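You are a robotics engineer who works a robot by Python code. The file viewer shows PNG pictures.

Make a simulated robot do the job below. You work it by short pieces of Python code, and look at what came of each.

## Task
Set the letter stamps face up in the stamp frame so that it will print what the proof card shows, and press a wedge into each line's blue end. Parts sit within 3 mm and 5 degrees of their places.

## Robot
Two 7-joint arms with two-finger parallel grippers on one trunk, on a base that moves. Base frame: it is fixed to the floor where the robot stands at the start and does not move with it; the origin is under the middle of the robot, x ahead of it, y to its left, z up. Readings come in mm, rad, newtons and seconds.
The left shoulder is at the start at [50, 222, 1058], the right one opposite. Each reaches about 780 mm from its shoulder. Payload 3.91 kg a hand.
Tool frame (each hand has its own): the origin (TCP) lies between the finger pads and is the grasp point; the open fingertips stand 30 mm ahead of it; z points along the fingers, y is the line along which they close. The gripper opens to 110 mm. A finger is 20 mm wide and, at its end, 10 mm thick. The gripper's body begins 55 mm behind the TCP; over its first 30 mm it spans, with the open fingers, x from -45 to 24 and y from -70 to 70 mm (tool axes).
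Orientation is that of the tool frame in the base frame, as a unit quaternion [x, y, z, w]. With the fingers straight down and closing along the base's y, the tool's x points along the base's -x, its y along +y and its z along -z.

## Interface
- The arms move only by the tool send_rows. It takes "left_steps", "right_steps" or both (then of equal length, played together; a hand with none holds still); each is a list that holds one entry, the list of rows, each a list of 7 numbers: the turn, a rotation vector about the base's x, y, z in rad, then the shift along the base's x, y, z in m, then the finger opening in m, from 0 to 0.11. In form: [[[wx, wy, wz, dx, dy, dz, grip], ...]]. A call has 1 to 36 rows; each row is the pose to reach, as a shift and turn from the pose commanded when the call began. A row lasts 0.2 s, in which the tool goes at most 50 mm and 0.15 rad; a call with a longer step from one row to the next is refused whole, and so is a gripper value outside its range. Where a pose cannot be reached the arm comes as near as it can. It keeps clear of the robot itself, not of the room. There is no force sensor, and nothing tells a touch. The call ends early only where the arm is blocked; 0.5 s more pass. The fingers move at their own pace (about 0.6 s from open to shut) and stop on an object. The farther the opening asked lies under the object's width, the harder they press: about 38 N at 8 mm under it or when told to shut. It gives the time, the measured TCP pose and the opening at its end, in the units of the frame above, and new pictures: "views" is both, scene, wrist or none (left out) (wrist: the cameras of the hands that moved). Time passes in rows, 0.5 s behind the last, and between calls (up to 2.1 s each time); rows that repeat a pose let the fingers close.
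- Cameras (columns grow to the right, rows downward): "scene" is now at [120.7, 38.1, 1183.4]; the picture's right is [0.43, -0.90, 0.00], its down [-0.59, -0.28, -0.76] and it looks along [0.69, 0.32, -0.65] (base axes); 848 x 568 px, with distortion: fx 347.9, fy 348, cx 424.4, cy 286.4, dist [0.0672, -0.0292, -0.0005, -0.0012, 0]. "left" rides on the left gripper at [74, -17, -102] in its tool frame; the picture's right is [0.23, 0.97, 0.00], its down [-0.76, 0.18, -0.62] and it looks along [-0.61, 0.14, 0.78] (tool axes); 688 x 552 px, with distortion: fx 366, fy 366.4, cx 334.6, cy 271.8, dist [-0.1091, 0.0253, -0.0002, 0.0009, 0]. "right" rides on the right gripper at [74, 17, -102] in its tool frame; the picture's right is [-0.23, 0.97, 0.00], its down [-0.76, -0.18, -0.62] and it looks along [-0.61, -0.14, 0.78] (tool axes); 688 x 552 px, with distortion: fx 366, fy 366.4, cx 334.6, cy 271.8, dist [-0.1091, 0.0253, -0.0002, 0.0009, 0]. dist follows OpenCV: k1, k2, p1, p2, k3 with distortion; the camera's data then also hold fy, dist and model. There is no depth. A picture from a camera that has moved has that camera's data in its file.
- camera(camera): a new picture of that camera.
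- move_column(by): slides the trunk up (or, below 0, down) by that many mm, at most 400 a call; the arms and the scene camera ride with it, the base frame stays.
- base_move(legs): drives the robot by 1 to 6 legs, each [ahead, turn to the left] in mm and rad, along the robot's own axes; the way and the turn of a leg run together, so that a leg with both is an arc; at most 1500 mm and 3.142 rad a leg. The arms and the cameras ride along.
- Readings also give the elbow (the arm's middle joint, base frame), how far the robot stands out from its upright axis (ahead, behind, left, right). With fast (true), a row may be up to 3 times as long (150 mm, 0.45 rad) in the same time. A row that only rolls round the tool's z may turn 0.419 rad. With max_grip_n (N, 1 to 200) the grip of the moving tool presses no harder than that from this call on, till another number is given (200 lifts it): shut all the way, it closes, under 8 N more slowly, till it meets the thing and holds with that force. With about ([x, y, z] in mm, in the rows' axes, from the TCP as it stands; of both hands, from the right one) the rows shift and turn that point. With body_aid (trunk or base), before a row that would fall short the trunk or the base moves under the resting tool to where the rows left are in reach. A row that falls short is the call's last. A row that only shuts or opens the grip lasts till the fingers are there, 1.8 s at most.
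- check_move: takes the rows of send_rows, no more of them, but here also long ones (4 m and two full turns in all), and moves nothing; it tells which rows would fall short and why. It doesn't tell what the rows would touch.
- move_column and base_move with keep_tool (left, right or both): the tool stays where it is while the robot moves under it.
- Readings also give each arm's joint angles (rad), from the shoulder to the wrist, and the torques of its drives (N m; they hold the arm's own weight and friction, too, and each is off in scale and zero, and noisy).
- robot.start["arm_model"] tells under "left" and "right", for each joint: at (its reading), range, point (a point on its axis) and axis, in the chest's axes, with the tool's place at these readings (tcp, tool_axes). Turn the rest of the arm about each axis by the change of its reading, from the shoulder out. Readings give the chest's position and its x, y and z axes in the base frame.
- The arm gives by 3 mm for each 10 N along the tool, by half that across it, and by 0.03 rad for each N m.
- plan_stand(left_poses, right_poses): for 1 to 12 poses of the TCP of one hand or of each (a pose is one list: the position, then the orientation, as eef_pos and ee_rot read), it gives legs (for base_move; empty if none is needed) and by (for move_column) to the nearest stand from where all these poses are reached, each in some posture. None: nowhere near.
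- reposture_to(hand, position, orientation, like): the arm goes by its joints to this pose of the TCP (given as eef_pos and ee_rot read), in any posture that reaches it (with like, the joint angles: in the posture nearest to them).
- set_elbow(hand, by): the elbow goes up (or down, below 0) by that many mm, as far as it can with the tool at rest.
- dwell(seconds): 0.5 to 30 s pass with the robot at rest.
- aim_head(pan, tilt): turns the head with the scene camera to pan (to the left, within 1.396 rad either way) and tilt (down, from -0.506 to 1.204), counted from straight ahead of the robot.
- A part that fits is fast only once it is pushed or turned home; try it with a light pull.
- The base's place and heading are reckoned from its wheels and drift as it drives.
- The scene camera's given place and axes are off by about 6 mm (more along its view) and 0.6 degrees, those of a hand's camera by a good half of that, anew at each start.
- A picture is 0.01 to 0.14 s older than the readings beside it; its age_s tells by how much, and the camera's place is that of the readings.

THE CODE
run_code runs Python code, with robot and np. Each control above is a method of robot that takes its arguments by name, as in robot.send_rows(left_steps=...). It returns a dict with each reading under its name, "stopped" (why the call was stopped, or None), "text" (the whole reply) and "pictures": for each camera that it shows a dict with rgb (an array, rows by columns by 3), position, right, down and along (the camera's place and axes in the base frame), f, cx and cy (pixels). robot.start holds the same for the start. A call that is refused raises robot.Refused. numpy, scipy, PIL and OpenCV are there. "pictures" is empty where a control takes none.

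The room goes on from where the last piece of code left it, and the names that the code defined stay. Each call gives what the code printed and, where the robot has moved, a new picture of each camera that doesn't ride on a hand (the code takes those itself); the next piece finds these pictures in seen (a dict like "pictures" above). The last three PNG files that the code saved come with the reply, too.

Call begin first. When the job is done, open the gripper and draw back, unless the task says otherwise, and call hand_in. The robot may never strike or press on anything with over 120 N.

Request:
begin()

```text
The code runs in /workdir/runs/start0.
time_s: 0.0
left_eef_pos: [339.2, 364.2, 1082.8]
left_ee_rot: [0.0, 1.0, -0.001, 0.0]
left_width: 109.9
left_joint angles: [-0.052, 2.124, 0.412, 1.833, 2.201, -1.717, 0.443]
left_joint torques: [6.59, 7.64, 4.55, -3.68, -0.07, 0.01, -0.04]
left_elbow: [79.9, 470.8, 1218.9]
right_eef_pos: [339.7, -42.1, 1144.2]
right_ee_rot: [0.001, 1.0, 0.002, 0.0]
right_width: 110.0
right_joint angles: [2.066, 0.318, -1.223, 1.599, -1.033, 2.011, -1.651]
right_joint torques: [10.88, 1.49, 4.21, -1.79, 0.04, -0.05, 0.06]
right_elbow: [300.4, -297.3, 1201.2]
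trunk travel left (down, up): [-300.0, 182.0]
robot x, y, heading: [0.5, -2.9, -0.001]
stands out: [385.0, 293.0, 544.0, 363.0]
chest position: [-0.9, 0.4, 1058.2]
chest axes: [[1.0, 0.0, 0.0], [0.0, 1.0, 0.0], [0.0, 0.0, 1.0]]
head pan, tilt: [0.442, 0.705]
at 0 s; pictures: scene
```

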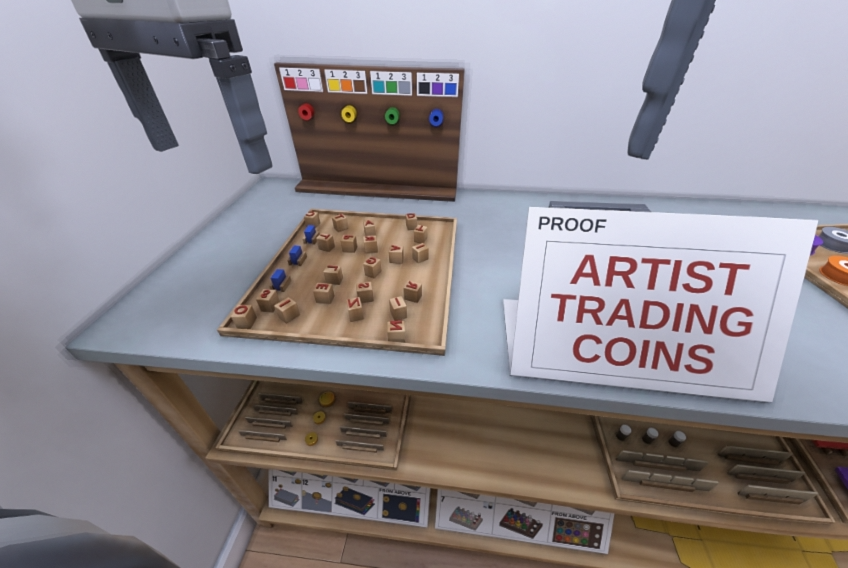

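```python
import numpy as np, cv2, json
from PIL import Image
print(robot.start.keys())
print(robot.start['text'])
print(json.dumps(robot.start['arm_model'],default=str))
for c in ['scene','left','right']:
    r=robot.camera(camera=c)
    p=r['pictures'][c]
    print(c,{k:v for k,v in p.items() if k!='rgb'})
    Image.fromarray(p['rgb']).save(f'{c}.png')
print(r.keys()); print(r['text'])
```

```text
dict_keys(['stopped', 'text', 'time_s', 'left_eef_pos', 'left_ee_rot', 'left_width', 'left_joint angles', 'left_joint torques', 'left_elbow', 'right_eef_pos', 'right_ee_rot', 'right_width', 'right_joint angles', 'right_joint torques', 'right_elbow', 'trunk travel left (down, up)', 'robot x, y, heading', 'stands out', 'chest position', 'chest axes', 'head pan, tilt', 'pictures', 'arm_model'])
time_s: 0.0
left_eef_pos: [339.2, 364.2, 1082.8]
left_ee_rot: [0.0, 1.0, -0.001, 0.0]
left_width: 109.9
left_joint angles: [-0.052, 2.124, 0.412, 1.833, 2.201, -1.717, 0.443]
left_joint torques: [6.59, 7.64, 4.55, -3.68, -0.07, 0.01, -0.04]
left_elbow: [79.9, 470.8, 1218.9]
right_eef_pos: [339.7, -42.1, 1144.2]
right_ee_rot: [0.001, 1.0, 0.002, 0.0]
right_width: 110.0
right_joint angles: [2.066, 0.318, -1.223, 1.599, -1.033, 2.011, -1.651]
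right_joint torques: [10.88, 1.49, 4.21, -1.79, 0.04, -0.05, 0.06]
right_elbow: [300.4, -297.3, 1201.2]
trunk travel left (down, up): [-300.0, 182.0]
robot x, y, heading: [0.5, -2.9, -0.001]
stands out: [385.0, 293.0, 544.0, 363.0]
chest position: [-0.9, 0.4, 1058.2]
chest axes: [[1.0, 0.0, 0.0], [0.0, 1.0, 0.0], [0.0, 0.0, 1.0]]
head pan, tilt: [0.442, 0.705]
{"left": {"at": [-0.05236, 2.12459, 0.41137, 1.83277, 2.20069, -1.71653, 0.44244], "range": [[-1.15192, 2.96706], [-0.40143, 2.56563], [-2.56563, 2.56563], [0.03491, 2.51327], [-2.86234, 2.86234], [-2.00713, 2.00713], [-3.00197, 3.00197]], "point": [[50.0, 157.8, 0.0], [50.0, 222.2, 0.0], [52.5, 298.2, 46.9], [76.9, 471.1, 162.1], [164.6, 447.5, 187.2], [339.8, 364.6, 215.7], [339.8, 364.6, 160.7]], "axis": [[0.0, -1.0, 0.0], [0.9986, 0.0, -0.0524], [-0.0276, -0.8505, -0.5252], [0.3584, 0.4821, -0.7995], [-0.8942, 0.4233, -0.1456], [-0.4279, -0.9038, -0.0001], [-0.0003, 0.0001, 1.0]], "slides": [false, false, false, false, false, false, false], "tcp": [339.8, 364.6, 25.7], "tool_axes": [[-1.0, -0.0004, -0.0003], [-0.0004, 1.0, -0.0001], [0.0003, -0.0001, -1.0]]}, "right": {"at": [2.06577, 0.31765, -1.2233, 1.5982, -1.03376, 2.00992, -1.65108], "range": [[-1.15192, 2.96706], [-0.40143, 2.56563], [-2.56563, 2.56563], [0.03491, 2.51327], [-2.86234, 2.86234], [-2.00713, 2.00713], [-3.00197, 3.00197]], "point": [[50.0, -157.8, 0.0], [50.0, -222.2, 0.0], [124.6, -250.1, 40.3], [300.7, -297.3, 143.1], [324.3, -220.0, 191.6], [338.8, -43.5, 275.2], [338.8, -43.4, 220.2]], "axis": [[0.0, -1.0, 0.0], [0.4749, 0.0, -0.88], [0.836, -0.3124, 0.4512], [-0.5402, -0.3235, 0.7769], [0.0739, 0.9014, 0.4266], [-0.9966, 0.0818, -0.0004], [0.0005, 0.0016, -1.0]], "slides": [false, false, false, false, false, false, false], "tcp": [338.9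, -43.2, 85.2], "tool_axes": [[-1.0, 0.0016, -0.0005], [0.0016, 1.0, 0.0016], [0.0005, 0.0016, -1.0]]}}
scene {'position': array([ 120.7,   38.1, 1183.4]), 'right': array([ 0.4267, -0.9044,  0.    ]), 'down': array([-0.5867, -0.2768, -0.761 ]), 'along': array([ 0.6883,  0.3247, -0.6487]), 'f': 347.9, 'cx': 424.4, 'cy': 286.4, 'fy': 348.0, 'dist': array([ 0.0672, -0.0292, -0.0005, -0.0012,  0.    ]), 'model': 'radial', 'age_s': 0.108}
left {'position': array([ 266.1,  346.7, 1186.6]), 'right': array([-2.274e-01,  9.739e-01,  5.000e-04]), 'down': array([0.7614, 0.1774, 0.6234]), 'along': array([ 0.6071,  0.1421, -0.7819]), 'f': 366.0, 'cx': 334.6, 'cy': 271.8, 'fy': 366.4, 'dist': array([-0.1091,  0.0253, -0.0002,  0.0009,  0.    ]), 'model': 'radial', 'age_s': 0.095}
right {'position': array([ 264.5,  -26.8, 1245.1]), 'right': array([0.2294, 0.9734, 0.0012]), 'down': array([ 0.7614, -0.1802,  0.6228]), 'along': array([ 0.6064, -0.1419, -0.7824]), 'f': 366.0, 'cx': 334.6, 'cy': 271.8, 'fy': 366.4, 'dist': array([-0.1091,  0.0253, -0.0002,  0.0009,  0.    ]), 'model': 'radial', 'age_s': 0.101}
dict_keys(['stopped', 'text', 'taken', 'pictures'])
taken
at 0 s; pictures: scene.png, left.png, right.png
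```

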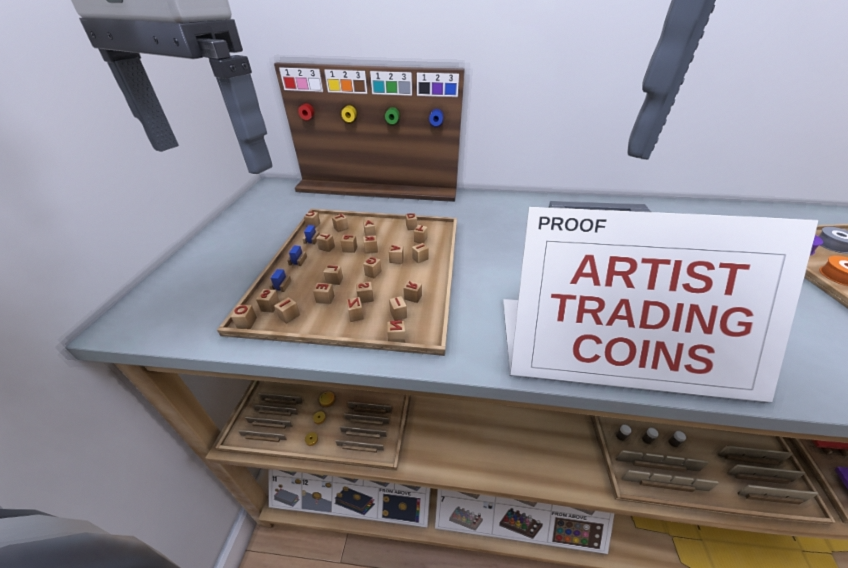

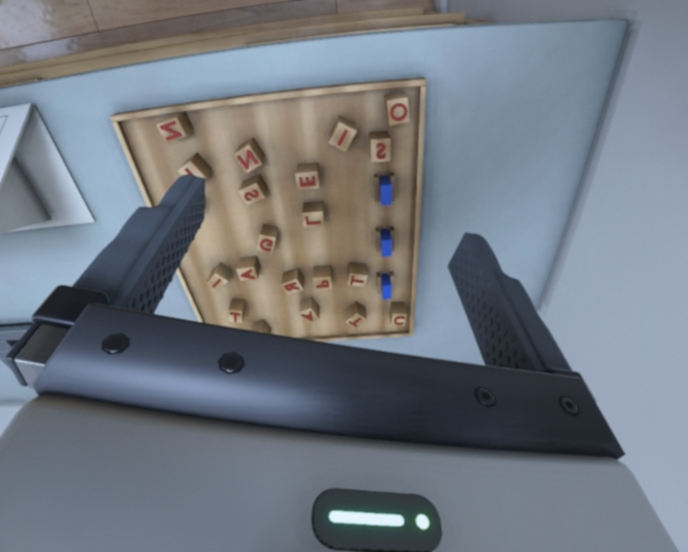

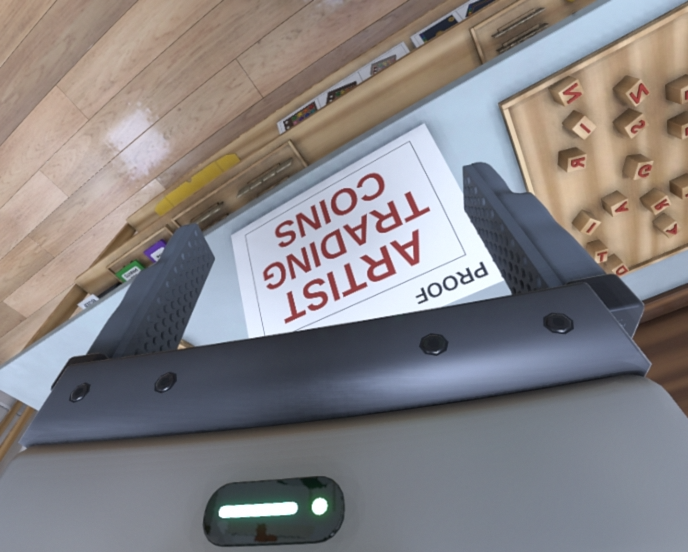

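```python
lib = r'''
import numpy as np, cv2, json, pickle
from PIL import Image
from scipy.spatial.transform import Rotation as Rot
from scipy.optimize import least_squares
np.set_printoptions(precision=2, suppress=True, linewidth=160)
def Kof(p): return np.array([[p['f'],0,p['cx']],[0,p.get('fy',p['f']),p['cy']],[0,0,1.]])
def Rof(p):
    R=np.array([p['right'],p['down'],p['along']],float).T
    u,s,vt=np.linalg.svd(R); return u@vt
def rays(p,uv):
    uv=np.array(uv,float).reshape(-1,1,2)
    n=cv2.undistortPointsIter(uv,Kof(p),np.array(p['dist'],float),None,None,(3,50,1e-9)).reshape(-1,2)
    d=np.c_[n,np.ones(len(n))]@Rof(p).T
    return d/np.linalg.norm(d,axis=1)[:,None]
def proj(p,X):
    X=np.array(X,float).reshape(-1,3)
    Xc=(X-p['position'])@Rof(p)
    uv,_=cv2.projectPoints(Xc.reshape(-1,1,3),np.zeros(3),np.zeros(3),Kof(p),np.array(p['dist'],float))
    return uv.reshape(-1,2)
def onz(p,uv,z):
    d=rays(p,uv); t=(z-p['position'][2])/d[:,2]
    return p['position']+d*t[:,None]
def tri(obs):
    A=np.zeros((3,3));b=np.zeros(3);L=[]
    for p,uv in obs:
        d=rays(p,uv)[0];M=np.eye(3)-np.outer(d,d);A+=M;b+=M@p['position'];L.append((M,p['position']))
    X=np.linalg.solve(A,b)
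    return X,np.array([np.linalg.norm(M@(X-o)) for M,o in L])
def save(a,name,scale=1):
    im=Image.fromarray(a)
    if scale!=1: im=im.resize((int(im.width*scale),int(im.height*scale)),Image.BICUBIC)
    im.save(name)
def crop(p,x0,y0,x1,y1,name,scale=3,grid=0):
    a=cv2.resize(p['rgb'][y0:y1,x0:x1],None,fx=scale,fy=scale,interpolation=cv2.INTER_CUBIC).copy()
    if grid:
        for x in range((x0//grid+1)*grid,x1,grid):
            X=int((x-x0+.5)*scale); cv2.line(a,(X,0),(X,8),(255,255,0),1); cv2.putText(a,str(x),(X-10,20),0,0.4,(255,255,0),1)
        for y in range((y0//grid+1)*grid,y1,grid):
            Y=int((y-y0+.5)*scale); cv2.line(a,(0,Y),(8,Y),(255,255,0),1); cv2.putText(a,str(y),(10,Y+4),0,0.4,(255,255,0),1)
    Image.fromarray(a).save(name)
'''
open('lib.py','w').write(lib); exec(lib)
P0={c:robot.camera(camera=c)['pictures'][c] for c in ['scene','left','right']}
s,l,r=P0['scene'],P0['left'],P0['right']
print('tray NR',tri([(s,(446,350)),(l,(111,117)),(r,(499,103))]))
print('tray NL',tri([(s,(219,329)),(l,(426,79))]))
print('tray FL',tri([(s,(311,209)),(l,(412,336))]))
print('bench NL',tri([(s,(66,346)),(l,(628,20))]))
print('O',tri([(s,(241,310)),(l,(399,111))]))
print('N',tri([(s,(397,326)),(l,(171,130)),(r,(571,95))]))
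print('card bl',tri([(s,(510,374)),(r,(425,123))]))
print('card br',tri([(s,(772,402)),(r,(231,236))]))
print('card P',tri([(s,(543,222)),(r,(482,268))]))
```

```text
tray NR (array([411.55, 140.76, 803.42]), array([2.92, 3.36, 5.73]))
tray NL (array([309.01, 446.86, 811.12]), array([1.68, 1.68]))
tray FL (array([645.15, 557.28, 815.41]), array([2.99, 2.99]))
bench NL (array([208.02, 619.19, 797.58]), array([3.84, 3.84]))
O (array([338.65, 427.2 , 831.29]), array([2.54, 2.54]))
N (array([407.22, 213.27, 824.83]), array([2.31, 1.17, 2.37]))
card bl (array([413.31,  51.62, 801.93]), array([2.25, 2.25]))
card br (array([ 509.55, -236.2 ,  802.04]), array([1.96, 1.96]))
card P (array([503.02,  64.29, 975.03]), array([2.47, 2.47]))
at 0 s; pictures: none, as the robot has not moved
```

```python
r=robot.move_column(by=150); print(r['text'])
r=robot.aim_head(pan=1.3,tilt=0.6); PA=r['pictures']['scene']; save(PA['rgb'],'a.png')
r=robot.aim_head(pan=-0.8,tilt=0.7); PB=r['pictures']['scene']; save(PB['rgb'],'b.png')
r=robot.aim_head(pan=0.15,tilt=0.75); PC=r['pictures']['scene']
```

```text
time_s: 2.4
left_eef_pos: [339.7, 364.7, 1233.7]
left_ee_rot: [0.0, 1.0, -0.001, 0.0]
left_width: 109.9
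left_joint angles: [-0.052, 2.124, 0.412, 1.833, 2.201, -1.717, 0.443]
left_joint torques: [7.08, 7.97, 4.73, -3.88, 0.05, -0.03, -0.1]
left_elbow: [78.1, 469.1, 1367.5]
right_eef_pos: [338.6, -43.9, 1291.7]
right_ee_rot: [0.001, 1.0, 0.002, 0.0]
right_width: 110.0
right_joint angles: [2.068, 0.319, -1.225, 1.597, -1.031, 2.009, -1.653]
right_joint torques: [11.33, 1.12, 4.44, -2.09, 0.12, 0.04, 0.03]
right_elbow: [300.3, -297.8, 1348.9]
trunk travel left (down, up): [-450.0, 32.0]
robot x, y, heading: [0.5, -2.9, -0.001]
stands out: [385.0, 293.0, 544.0, 364.0]
chest position: [0.8, -0.7, 1206.3]
chest axes: [[1.0, 0.0, -0.0001], [0.0, 1.0, 0.0], [0.0001, 0.0, 1.0]]
head pan, tilt: [0.442, 0.705]
at 8 s; pictures: scene, a.png, b.png
```

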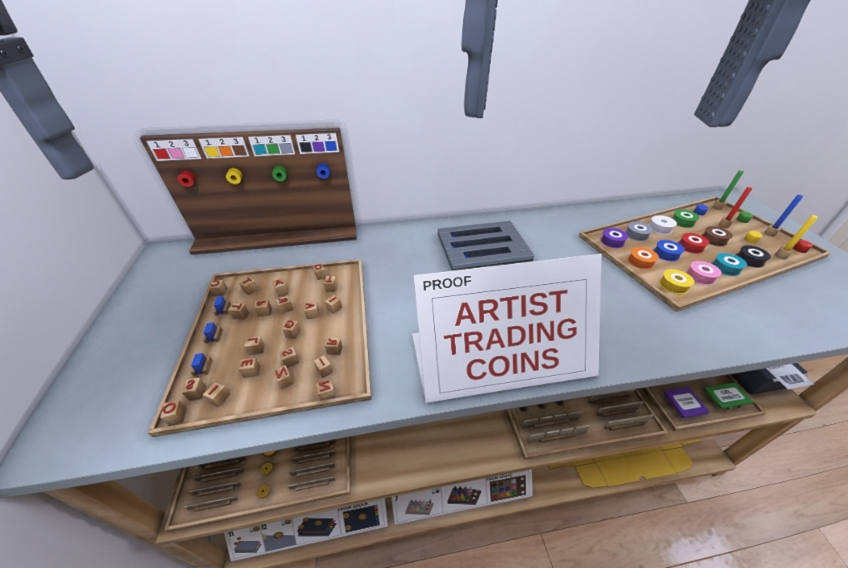

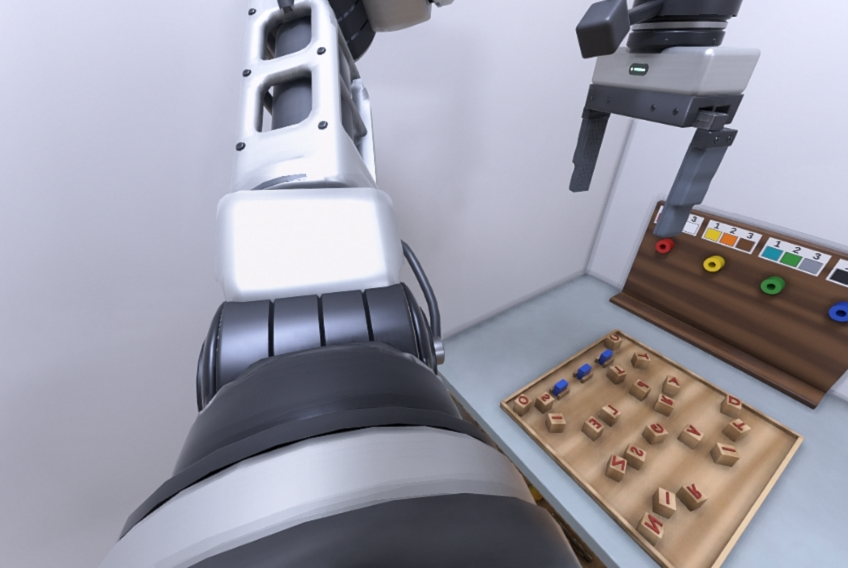

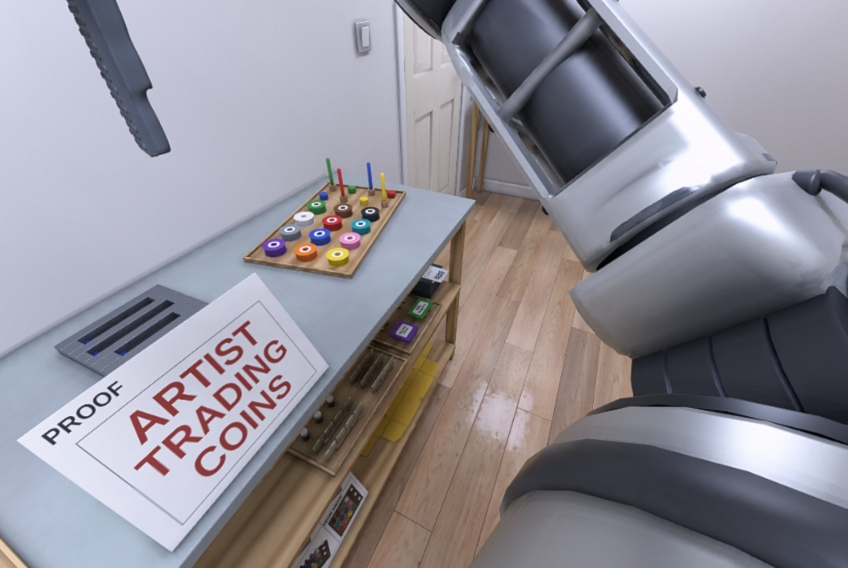

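```python
crop(PC,400,200,560,300,'a.png',6,20)
crop(PB,40,270,240,400,'b.png',5,20)
zt=800
print('bench front',onz(PC,[(0,494),(424,413),(847,345)],zt))
print('bench back',onz(PC,[(146,243),(400,219),(700,193)],zt))
print('bench front B',onz(PB,[(200,555),(475,201)],zt))
print('frame',onz(PC,[(438,228),(510,220),(535,256),(452,266)],zt+15))
print('frame B',onz(PB,[(55,346),(159,285)],zt+15))
print('card top',tri([(PC,(414,275)),(PB,(18,439))]),tri([(PC,(601,254)),(PB,(255,273))]))
print('card bot',tri([(PC,(427,402)),(PB,(172,551))]),tri([(PC,(599,376)),(PB,(329,367))]))
print('board',tri([(PC,(139,135)),(s,(275,63))]),tri([(PC,(340,127)),(s,(464,68))]))
print('board foot',onz(PC,[(190,253),(357,239)],zt))
```

```text
bench front [[ 202.17  595.24  800.  ]
 [ 395.22   53.99  800.  ]
 [ 647.01 -693.84  800.  ]]
bench back [[ 741.79  803.82  800.  ]
 [ 952.85  206.46  800.  ]
 [1219.14 -661.69  800.  ]]
bench front B [[ 385.89   34.87  800.  ]
 [ 731.64 -955.71  800.  ]]
frame [[ 901.45   93.23  815.  ]
 [ 967.84  -94.91  815.  ]
 [ 816.28 -149.04  815.  ]
 [ 750.37   42.3   815.  ]]
frame B [[903.63  94.62 815.  ]
 [964.56 -93.32 815.  ]]
card top (array([502.59,  84.77, 995.7 ]), array([0.43, 0.43])) (array([ 597.45, -193.38,  992.53]), array([0.23, 0.23]))
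card bot (array([397.09,  49.76, 830.94]), array([0.46, 0.46])) (array([ 488.99, -221.43,  826.89]), array([0.2, 0.2]))
board (array([ 786.7 ,  703.87, 1050.66]), array([1.24, 1.24])) (array([ 902.24,  318.41, 1053.92]), array([0.24, 0.24]))
board foot [[721.18 675.05 800.  ]
 [841.28 297.67 800.  ]]
at 8 s; pictures: a.png, b.png
```

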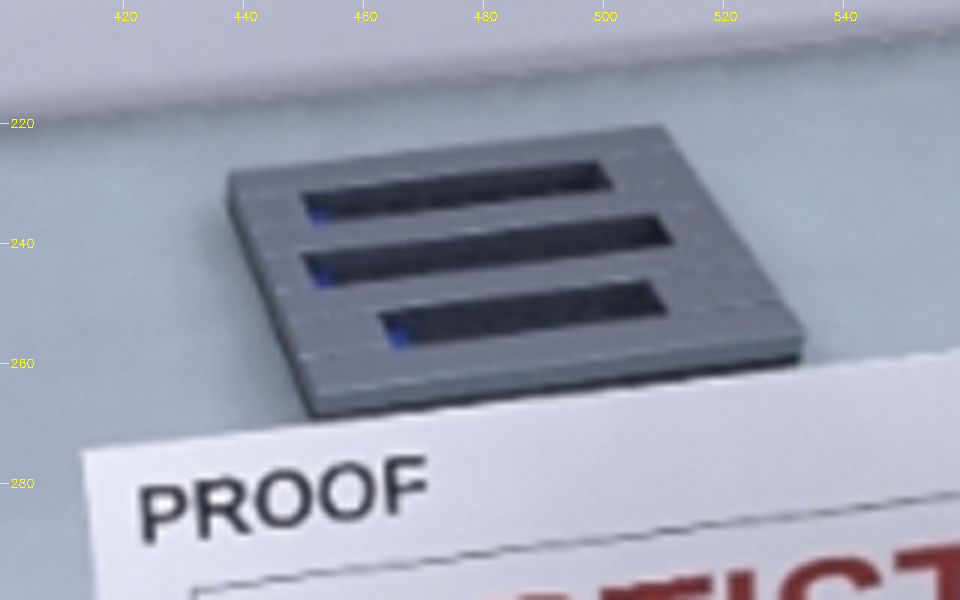

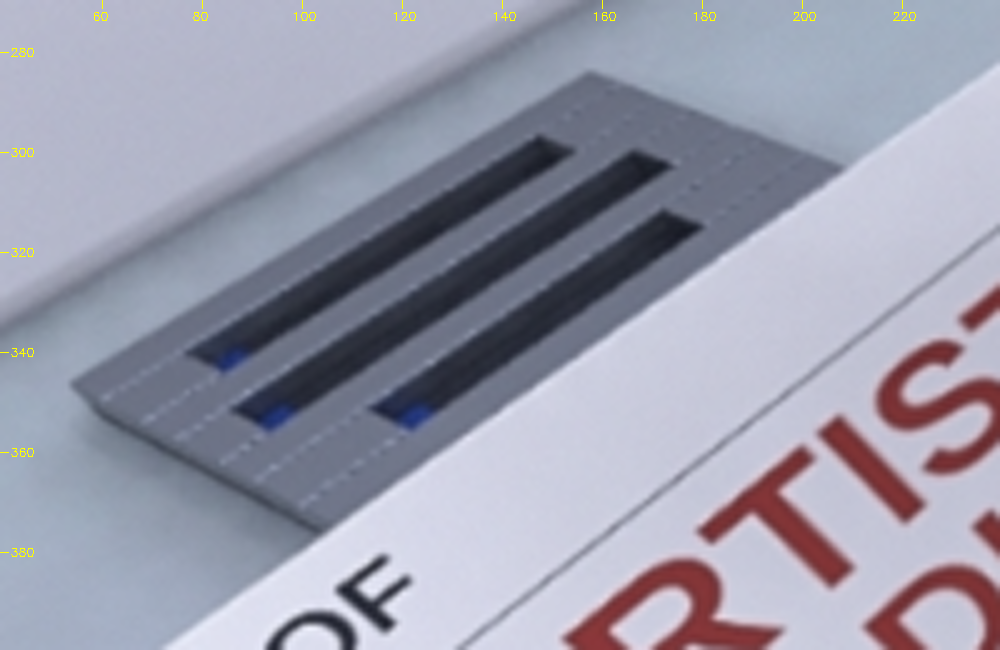

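```python
r=robot.aim_head(pan=0.33,tilt=1.2); PD=r['pictures']['scene']
th=np.radians(19.4)
def qdown(yaw):
    # fingers down; yaw=0: tool x along -x base, y along +y
    return Rot.from_euler('z',yaw)*Rot.from_quat([0,1,0,0])
for hand in ['left','right']:
  for yaw in [th+np.pi/2,th-np.pi/2]:
    q=list(qdown(yaw).as_quat())
    poses=[[890,-20,850]+q,[800,-50,850]+q,[660,500,850]+q,[400,200,850]+q]
    for n in (2,4):
        try:
            rr=robot.plan_stand(**{hand+'_poses':poses[:n]}); print(hand,round(yaw,2),n,rr['text'])
        except Exception as e: print(e)
```

```text
left 1.91 2 legs: [[0.0, -0.983], [270.4, 0.0], [0.0, -0.065]]
by: -100.0
left 1.91 4 legs: None
by: None
left -1.23 2 legs: [[0.0, -0.983], [270.4, 0.0], [0.0, -0.065]]
by: -100.0
left -1.23 4 legs: None
by: None
right 1.91 2 legs: [[0.0, -0.983], [270.4, 0.0], [0.0, 2.553]]
by: -100.0
right 1.91 4 legs: None
by: None
right -1.23 2 legs: [[0.0, -0.983], [270.4, 0.0], [0.0, 2.553]]
by: -100.0
right -1.23 4 legs: None
by: None
at 9 s; pictures: scene
```

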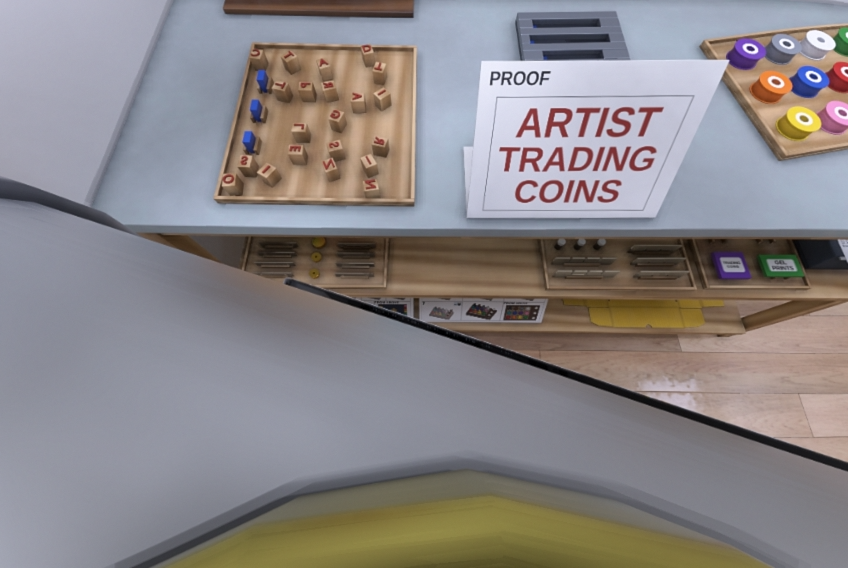

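```python
lib2=r'''
TH=np.radians(19.4)
def qdown(yaw): return Rot.from_euler('z',yaw)*Rot.from_quat([0,1,0,0])
S={'last':None,'cmd':{}, 'grip':{'left':0.11,'right':0.11}}
def note(r):
    if 'left_eef_pos' in r: S['last']=r
    if r.get('stopped'): print('STOPPED:',r['stopped'])
    return r
def meas(h,r=None):
    r=r or S['last']; return np.array(r[h+'_eef_pos'],float),Rot.from_quat(r[h+'_ee_rot'])
def sync(*hs):
    for h in hs or ('left','right'): S['cmd'][h]=meas(h)
def mkrows(h,way,step=40,rstep=0.12,hold=0):
    p0,R0=S['cmd'][h]; p,R=p0,R0; g=S['grip'][h]; rows=[]
    for w in way:
        q=np.array(w[0],float) if w[0] is not None else p; Q=w[1] if len(w)>1 and w[1] is not None else R
        if len(w)>2 and w[2] is not None: g=w[2]
        st=w[3] if len(w)>3 else step
        rv=(Q*R.inv()).as_rotvec()
        n=max(1,int(np.ceil(max(np.linalg.norm(q-p)/st,np.linalg.norm(rv)/rstep)-1e-9)))
        for i in range(1,n+1):
            rows.append((p+(q-p)*i/n,Rot.from_rotvec(rv*i/n)*R,g))
        p,R=q,Q
    rows+= [rows[-1]]*hold
    return rows
def rel(h,rows):
    p0,R0=S['cmd'][h]
    return [[float(x) for x in list((R*R0.inv()).as_rotvec())+list((p-p0)/1000)+[g]] for p,R,g in rows]
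def go(h,way,step=40,rstep=0.12,hold=0,views=None,**kw):
    rows=mkrows(h,way,step,rstep,hold)
    while rows:
        ch,rows=rows[:36],rows[36:]
        a={h+'_steps':[rel(h,ch)]}; a.update(kw)
        if views and not rows: a['views']=views
        r=note(robot.send_rows(**a))
        S['cmd'][h]=(ch[-1][0],ch[-1][1]); S['grip'][h]=ch[-1][2]
        p,R=meas(h)
        if r.get('stopped'):
            print(r['text']); sync(h); raise RuntimeError('stopped')
    S['err']=(p-ch[-1][0],(R*ch[-1][1].inv()).as_rotvec())
    if np.linalg.norm(S['err'][0])>5: print('large err',S['err'])
    return r
def chk(h,way,step=100,rstep=0.3):
    rows=mkrows(h,way,step,rstep)
    return robot.check_move(**{h+'_steps':[rel(h,rows)]})['text']
def cam(c):
    p=robot.camera(camera=c)['pictures'][c]
    if c in S['cmd']: p['cmd']=S['cmd'][c]; p['meas']=meas(c)
    return p
'''
open('lib2.py','w').write(lib2); exec(lib2)
note(robot.dwell(seconds=0.5)); sync()
Rr=Rot.from_euler('z',TH)*Rot.from_euler('y',-0.35)*qdown(0)
way=[([560,-150,1200],Rr)]
print(chk('right',way))
Rr2=Rot.from_euler('z',TH+0.3)*Rot.from_euler('y',-0.35)*qdown(0)
print(chk('right',[([680,-200,1150],Rr2)]))
```

```text
every row is in reach
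right hand would fall short: row 4, 5 (row 4: joint 7 at its end (1 is at the shoulder); short by 17.0 mm and 0.035 rad; no clear posture reaches the last pose from here; it does with the base 100.0 mm ahead and 0.0 to the left; it does with the tool turned by [-0.035, -0.244, -0.07] rad about the base axes; with body_aid the robot looks for a place from which the rows are in reach)
at 10 s; pictures: scene
```

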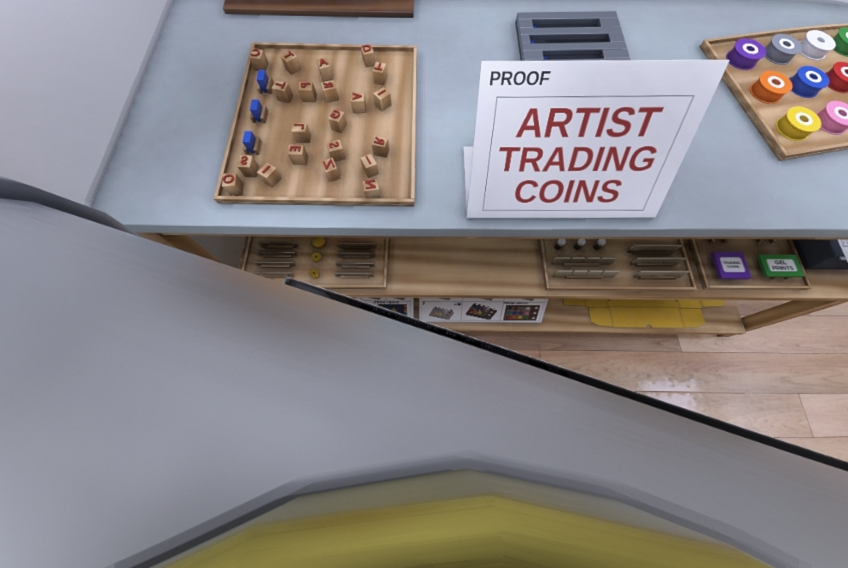

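```python
go('right',[([560,-150,1200],Rr)]); F1=cam('right'); save(F1['rgb'],'a.png'); print(S['err'])
Rr3=Rot.from_euler('z',TH-0.3)*Rot.from_euler('y',-0.45)*qdown(0)
way=[([620,20,1160],Rr3)]
t=chk('right',way); print(t)
if t.startswith('every'):
    go('right',way); F2=cam('right'); save(F2['rgb'],'b.png'); print(S['err'])
print(S['last']['text'])
```

```text
(array([ 0.4, -2.5, -1.2]), array([-0.,  0., -0.]))
every row is in reach
(array([-1.1, -0.7, -1.4]), array([-0.,  0., -0.]))
time_s: 13.2
left_eef_pos: [339.8, 365.5, 1234.6]
left_ee_rot: [0.0, 1.0, -0.001, 0.0]
left_width: 109.9
left_joint angles: [-0.052, 2.124, 0.41, 1.834, 2.199, -1.716, 0.443]
left_joint torques: [6.8, 7.12, 4.36, -3.83, -0.04, 0.01, -0.05]
left_elbow: [79.2, 470.0, 1370.8]
right_eef_pos: [618.9, 19.3, 1158.6]
right_ee_rot: [-0.019, 0.975, 0.003, 0.223]
right_width: 110.0
right_joint angles: [1.845, -0.051, -1.639, 0.803, -1.649, 1.395, -2.313]
right_joint torques: [15.21, 1.97, 3.59, -1.07, -0.19, -0.24, 0.02]
right_elbow: [336.0, -185.2, 1286.2]
right joints allow a turn about the tool's z of: [5.236, -0.698]
trunk travel left (down, up): [-450.0, 32.0]
robot x, y, heading: [0.5, -2.9, -0.001]
stands out: [643.0, 293.0, 544.0, 293.0]
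chest position: [0.2, -1.6, 1208.3]
chest axes: [[1.0, 0.0, 0.0], [0.0, 1.0, 0.0], [0.0, 0.0, 1.0]]
head pan, tilt: [0.33, 1.201]
at 13 s; pictures: scene, a.png, b.png
```

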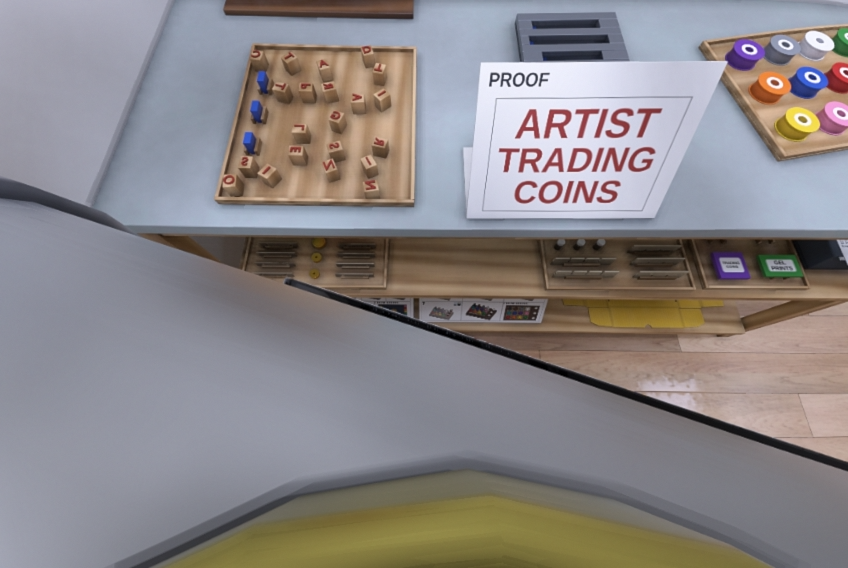

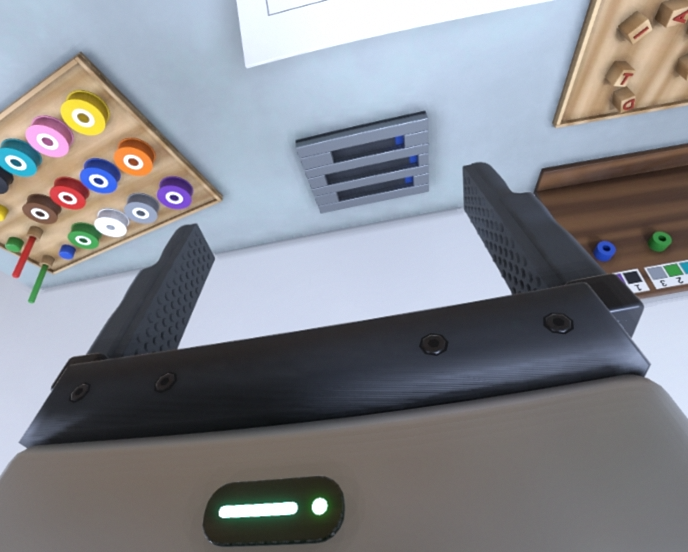

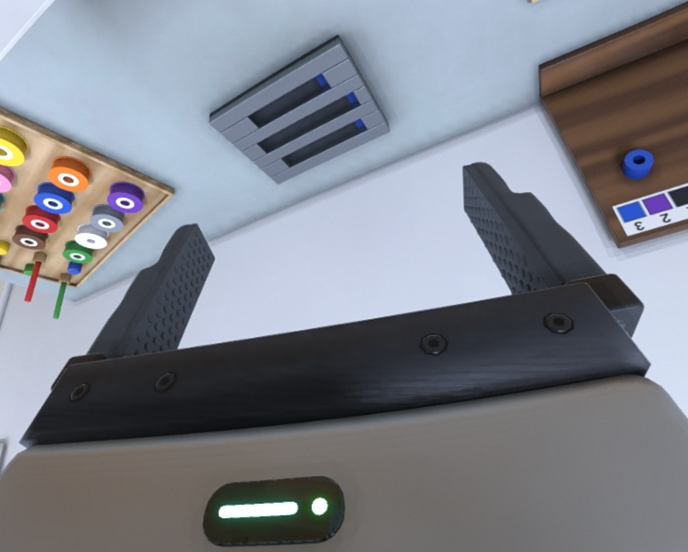

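```python
crop(F1,280,100,440,220,'a.png',6,20)
crop(F2,200,25,400,195,'b.png',5,20)
def uvz(X):
    X=np.array(X,float); c,s_=np.cos(TH),np.sin(TH)
    return np.stack([X[...,0]*c+X[...,1]*s_,-X[...,0]*s_+X[...,1]*c,X[...,2]],-1)
for n,a,b,c in [('far right',(320.5,212),(279,183),(510,220.5)),('far left',(429,191),(389,130),(438,228.5)),('near left',(428,117),(339,40),(451,266)),('near right',(296,147),(209,121),(533,255))]:
    X,e=tri([(F1,a),(F2,b)]); X2,e2=tri([(F1,a),(F2,b),(PC,c)]); print(n,X,e,uvz(X),X2,e2)
X,e=tri([(F1,(223,198)),(F2,(175,190)),(PC,(580,232))]);print('tray2 corner',X,e,uvz(X))
X,e=tri([(F1,(246,68)),(PB,(255,273)),(PC,(601,254))]);print('card tr',X,e,uvz(X))
```

```text
far right [964.88 -99.92 816.57] [0.25 0.25] [ 876.9  -414.74  816.57] [968.13 -98.49 813.57] [1.03 2.35 3.29]
far left [889.88  83.57 825.69] [1.5 1.5] [ 867.12 -216.76  825.69] [900.2   89.23 814.78] [1.83 4.38 3.82]
near left [747.65  34.65 821.47] [1.61 1.61] [ 716.7  -215.66  821.47] [753.59  39.49 811.98] [1.94 4.95 5.27]
near right [ 815.19 -150.4   820.03] [1.22 1.22] [ 718.95 -412.64  820.03] [ 817.06 -148.56  817.45] [2.26 2.97 4.47]
tray2 corner [ 937.18 -272.08  812.14] [1.56 1.84 1.61] [ 793.6  -567.93  812.14]
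card tr [ 610.42 -198.44  983.41] [1.05 1.63 0.63] [ 509.85 -389.93  983.41]
at 13 s; pictures: a.png, b.png
```

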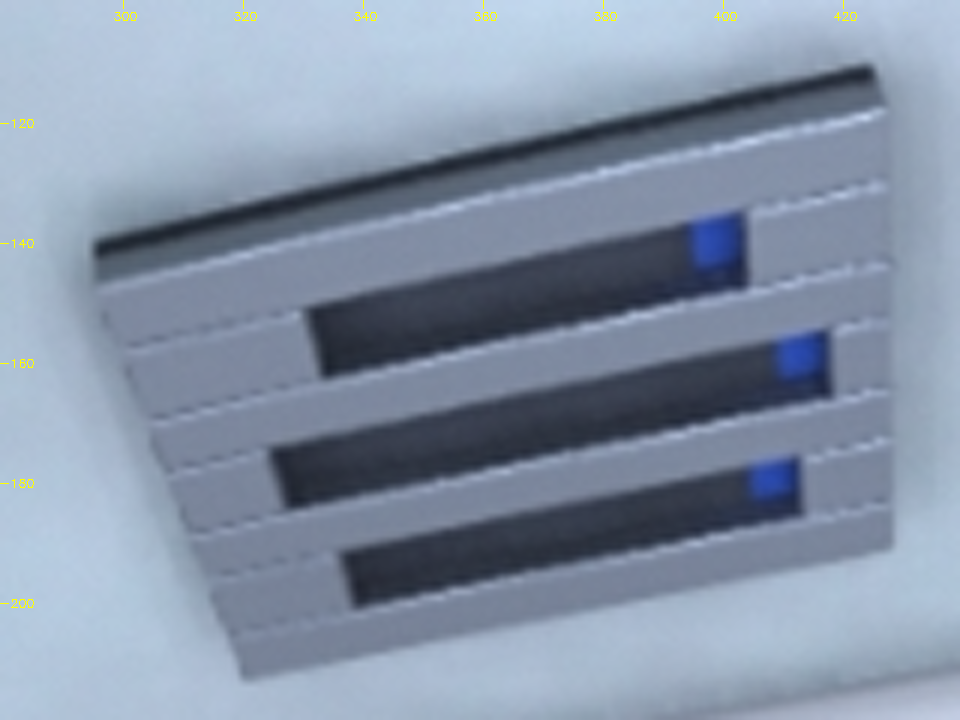

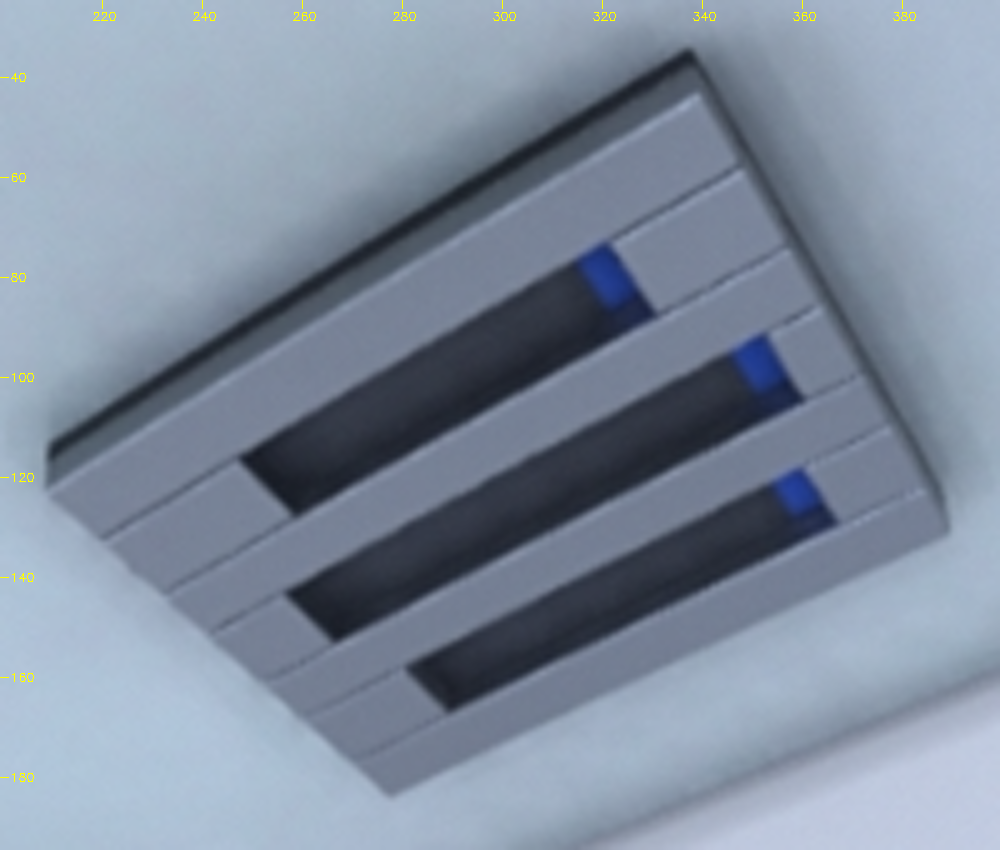

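```python
way=[([450,-200,1200],qdown(0)),([330,-260,1150],Rot.from_euler('y',0.75)*qdown(0))]
t=chk('right',way); print(t)
if t.startswith('every'):
    go('right',way); G1=cam('right'); save(G1['rgb'],'a.png'); print(S['last']['text'])
```

```text
every row is in reach
time_s: 16.6
left_eef_pos: [339.9, 365.7, 1234.6]
left_ee_rot: [0.0, 1.0, -0.001, 0.0]
left_width: 109.9
left_joint angles: [-0.052, 2.126, 0.412, 1.829, 2.203, -1.719, 0.442]
left_joint torques: [6.93, 7.87, 4.65, -3.66, -0.07, 0.06, -0.04]
left_elbow: [79.6, 470.2, 1368.2]
right_eef_pos: [329.0, -260.1, 1149.3]
right_ee_rot: [-0.001, 0.93, -0.001, -0.367]
right_width: 110.0
right_joint angles: [2.159, 0.852, -2.108, 1.691, -0.688, 2.014, -2.337]
right_joint torques: [10.29, -2.48, 4.76, -1.52, 0.43, 0.51, 0.08]
right_elbow: [229.4, -432.9, 1311.2]
right joints allow a turn about the tool's z of: [5.585, -0.524]
trunk travel left (down, up): [-450.0, 32.0]
robot x, y, heading: [0.5, -2.9, -0.001]
stands out: [517.0, 293.0, 543.0, 508.0]
chest position: [0.1, -0.7, 1207.0]
chest axes: [[1.0, 0.0, -0.0001], [0.0, 1.0, 0.0001], [0.0001, -0.0001, 1.0]]
head pan, tilt: [0.33, 1.201]
at 17 s; pictures: scene, a.png
```

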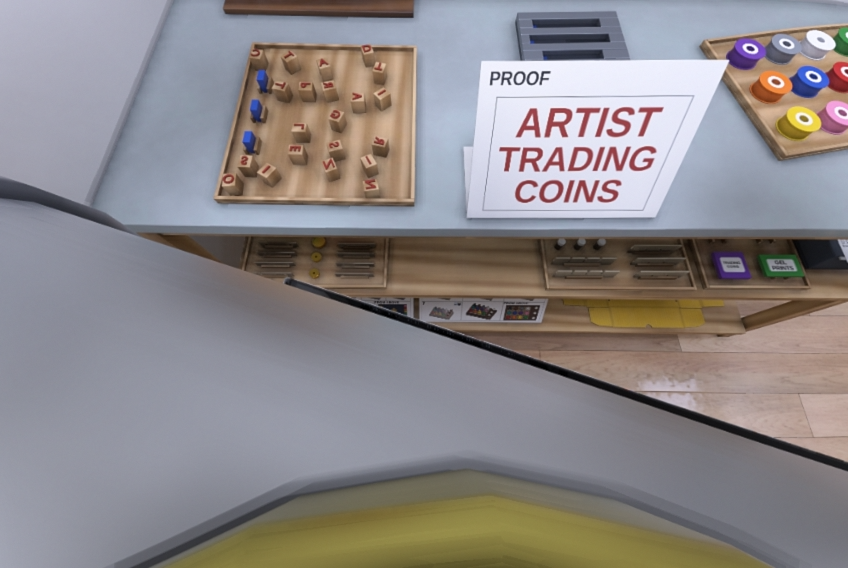

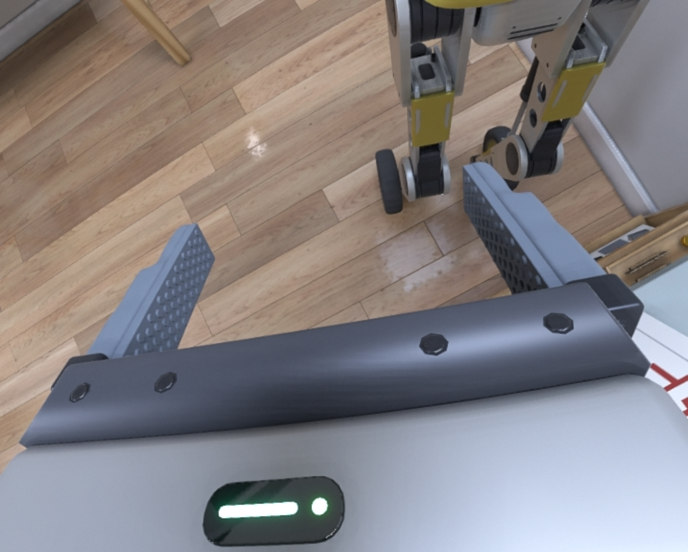

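```python
print('leg',uvz(onz(G1,[(185,62),(0,60),(70,15),(650,213),(530,60)],0)))
lib3=r'''
AM=robot.start['arm_model']
def fk(h,q,full=False):
    m=AM[h]; R=np.eye(3); t=np.zeros(3); pts=[];axs=[]
    for i in range(7):
        a=np.array(m['axis'][i]);a=a/np.linalg.norm(a); p=np.array(m['point'][i])
        pts.append(R@p+t); axs.append(R@a)
        Ri=Rot.from_rotvec(a*(q[i]-m['at'][i])).as_matrix()
        t=t+R@(p-Ri@p); R=R@Ri
    T=np.array(m['tool_axes']).T
    out=(R@np.array(m['tcp'])+t,R@T)
    return out+(np.array(pts),np.array(axs)) if full else out
def ik(h,p,Rm,q0,w0=0.5,ez=None):
    lo,hi=np.array(AM[h]['range']).T
    def f(q):
        x,R,pts,_=fk(h,q,True)
        e=[x-p,Rot.from_matrix(R@Rm.T).as_rotvec()*300,(q-q0)*w0]
        if ez is not None: e.append([(pts[3][2]-ez)*0.02])
        return np.concatenate(e)
    s=least_squares(f,np.clip(q0,lo+.021,hi-.021),bounds=(lo+.02,hi-.02),max_nfev=60)
    return s.x,np.linalg.norm(s.fun[:6])
'''
open('lib3.py','w').write(lib3); exec(lib3)
L=S['last']
for h in ['left','right']:
    x,R=fk(h,L[h+'_joint angles']); print(x+L['chest position'],L[h+'_eef_pos'],Rot.from_matrix(R).as_quat())
print(fk('left',np.zeros(7),True))
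# robot side-on: chest y = u - u0, chest x = -(v - v0)
rng=np.random.default_rng(0)
lo,hi=np.array(AM['left']['range']).T
for name,p,yaw in [('far line, cam toward +v',[120,760,-270],0),('far line, cam toward -v',[120,760,-270],np.pi)]:
    print(name); sols=[]
    for k in range(25):
        q,e=ik('left',np.array(p),qdown(yaw).as_matrix(),rng.uniform(lo,hi),0.05)
        if e<1: 
            pts=fk('left',q,True)[2]; sols.append((pts[3][2],q,pts[3]))
    for s_ in sorted(sols,key=lambda a:-a[0])[:12]: print(s_[1],s_[2])
```

```text
leg [[-1001.7   -601.14     0.  ]
 [-1667.43 -1426.16     0.  ]
 [-1615.96  -990.9      0.  ]
 [  432.67   555.86     0.  ]
 [ -240.75   511.33     0.  ]]
[ 339.89  364.16 1233.78] [339.9, 365.7, 1234.6] [-0.  1. -0. -0.]
[ 329.23 -261.27 1150.44] [329.0, -260.1, 1149.3] [-0.    0.93  0.   -0.37]
(array([  49.81,  222.24, -775.55]), array([[-1.,  0., -0.],
       [ 0.,  1., -0.],
       [ 0., -0., -1.]]), array([[  50.  ,  157.8 ,    0.  ],
       [  50.  ,  222.2 ,    0.  ],
       [  50.03,  222.18,  -89.34],
       [  70.02,  222.19, -297.58],
       [  49.96,  222.21, -389.64],
       [  49.91,  222.25, -585.55],
       [  49.88,  222.24, -640.55]]), array([[ 0., -1.,  0.],
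       [ 1.,  0., -0.],
       [ 0., -0.,  1.],
       [-0., -1., -0.],
       [ 0., -0.,  1.],
       [-0., -1.,  0.],
       [ 0.,  0.,  1.]]))
far line, cam toward +v
[ 2.74  1.27  2.01  0.87 -0.02  0.98  1.71] [ 85.56 511.55  62.94]
[2.63 1.25 2.03 0.87 0.09 0.98 1.66] [ 95.24 510.25  62.68]
[ 2.95  1.29  1.95  0.87 -0.21  0.99  1.79] [ 69.63 513.4   61.39]
[ 2.95  1.29  1.95  0.87 -0.21  0.99  1.79] [ 69.63 513.4   61.39]
[-0.71  1.93 -1.09  0.87 -2.84 -1.   -1.57] [113.65 507.42  59.6 ]
[-0.81  1.94 -1.08  0.87 -2.73 -1.01 -1.61] [122.94 505.78  56.71]
[ 2.22  1.18  2.06  0.87 -2.6  -1.04 -1.67] [133.93 503.63  51.95]
[ 2.2   1.17  2.06  0.87 -2.58 -1.04 -1.67] [135.85 503.24  50.96]
[ 0.96  1.8  -1.68  0.87  2.18 -1.15 -1.08] [  8.06 516.27  26.71]
[ 1.76  1.08  1.99  0.87 -2.05 -1.2  -1.83] [173.79 493.08  15.86]
[ 1.24  1.82 -1.81  0.87 -1.13  1.21  2.1 ] [ -2.34 515.54  12.78]
[1.72 1.07 1.98 0.87 1.14 1.22 1.3 ] [176.46 492.06  11.51]
far line, cam toward -v
[ 2.63  1.25  2.03  0.87  0.09  0.98 -1.48] [ 95.37 510.24  62.65]
[-0.22  1.85 -1.18  0.87 -0.18  0.99 -1.36] [ 71.93 513.16  61.76]
[-0.08  1.84 -1.23  0.87  2.84 -1.    1.83] [ 61.53 514.21  59.59]
[-0.71  1.93 -1.09  0.87 -2.84 -1.    1.57] [113.6  507.43  59.58]
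[-0.71  1.93 -1.09  0.87 -2.84 -1.    1.57] [113.6  507.43  59.58]
[ 0.11  1.82 -1.3   0.87 -0.44  1.02 -1.26] [ 49.4  515.19  55.74]
[ 2.18  1.17  2.06  0.87  0.59  1.05 -1.68] [137.68 502.85  49.98]
[ 0.9   1.8  -1.65  0.87  2.21 -1.14  2.05] [ 10.52 516.35  29.43]
[ 1.04  1.81 -1.72  0.87  2.13 -1.17  2.07] [  4.93 516.12  23.  ]
[ 1.8   1.09  2.    0.87  1.05  1.18 -1.82] [170.83 494.11  20.26]
[ 1.42  1.83 -1.88  0.87 -1.24  1.26 -1.02] [ -7.94 514.75   2.64]
[ 1.66  1.85 -1.96  0.87 -1.39  1.32 -1.  ] [-14.06 513.18 -13.29]
at 17 s; pictures: none, as the robot has not moved
```

```python
crop(PD,640,220,848,360,'a.png',4,20)
crop(PB,380,180,500,420,'b.png',4,20)
print('leg foot',uvz(onz(PD,[(724,336)],0)),uvz(onz(PB,[(452,359)],0)))
for n,o in [('bottom shelf card r',[(PC,(535,502)),(s,(609,553)),(PD,(546,322))]),('mid shelf tray corner',[(PC,(349,493)),(s,(397,467)),(PD,(386,287))]),
            ('mid shelf right end',[(PC,(815,408)),(PB,(461,287))]),('bench near right',[(PB,(476,201)),(PB,(476,201))])][:3]:
    X,e=tri(o); print(n,uvz(X),e)
items={'O':(399,111),'S1':(380,149),'I1':(345,131),'N1':(248,155),'N2':(171,130),'I2':(191,170),'S2':(251,193),'E':(307,178),'L':(314,216),'G':(266,241),'I3':(217,279),'A1':(246,272),'R1':(292,283),'P':(322,280),'T1':(357,278),'T2':(236,313),'A2':(308,314),'T3':(355,317),'C':(400,318),'W1':(386,190),'W2':(386,241),'W3':(386,286)}
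for k,v in items.items(): print(k,uvz(onz(l,[v],828))[0])
print('R2',uvz(onz(P0['right'],[(575,160)],828)),'D',uvz(onz(P0['right'],[(618,269)],828)))
```

```text
leg foot [[  393.21 -1118.66     0.  ]] [[  395.12 -1103.24     0.  ]]
bottom shelf card r [ 365.32 -366.01  295.38] [6.51 8.6  8.28]
mid shelf tray corner [386.17  71.81 543.51] [1.   1.83 1.12]
mid shelf right end [  372.34 -1053.53   502.98] [8.29 8.29]
O [464.11 289.21 828.  ]
S1 [499.5  269.79 828.  ]
I1 [477.89 236.66 828.  ]
N1 [490.54 136.84 828.  ]
N2 [455.16  66.59 828.  ]
I2 [498.51  72.85 828.  ]
S2 [532.49 129.72 828.  ]
E [522.48 192.55 828.  ]
L [568.5  193.38 828.  ]
G [595.42 132.23 828.  ]
I3 [645.63  55.68 828.  ]
A1 [638.51  96.41 828.  ]
R1 [662.72 151.13 828.  ]
P [661.95 190.18 828.  ]
T1 [663.54 234.82 828.  ]
T2 [708.22  63.24 828.  ]
A2 [720.52 162.92 828.  ]
T3 [733.49 227.09 828.  ]
C [742.66 289.67 828.  ]
W1 [545.24 274.49 828.  ]
W2 [610.99 272.82 828.  ]
W3 [681.08 271.27 828.  ]
R2 [[532.26  50.33 828.  ]] D [[751.99  78.73 828.  ]]
at 17 s; pictures: a.png, b.png
```

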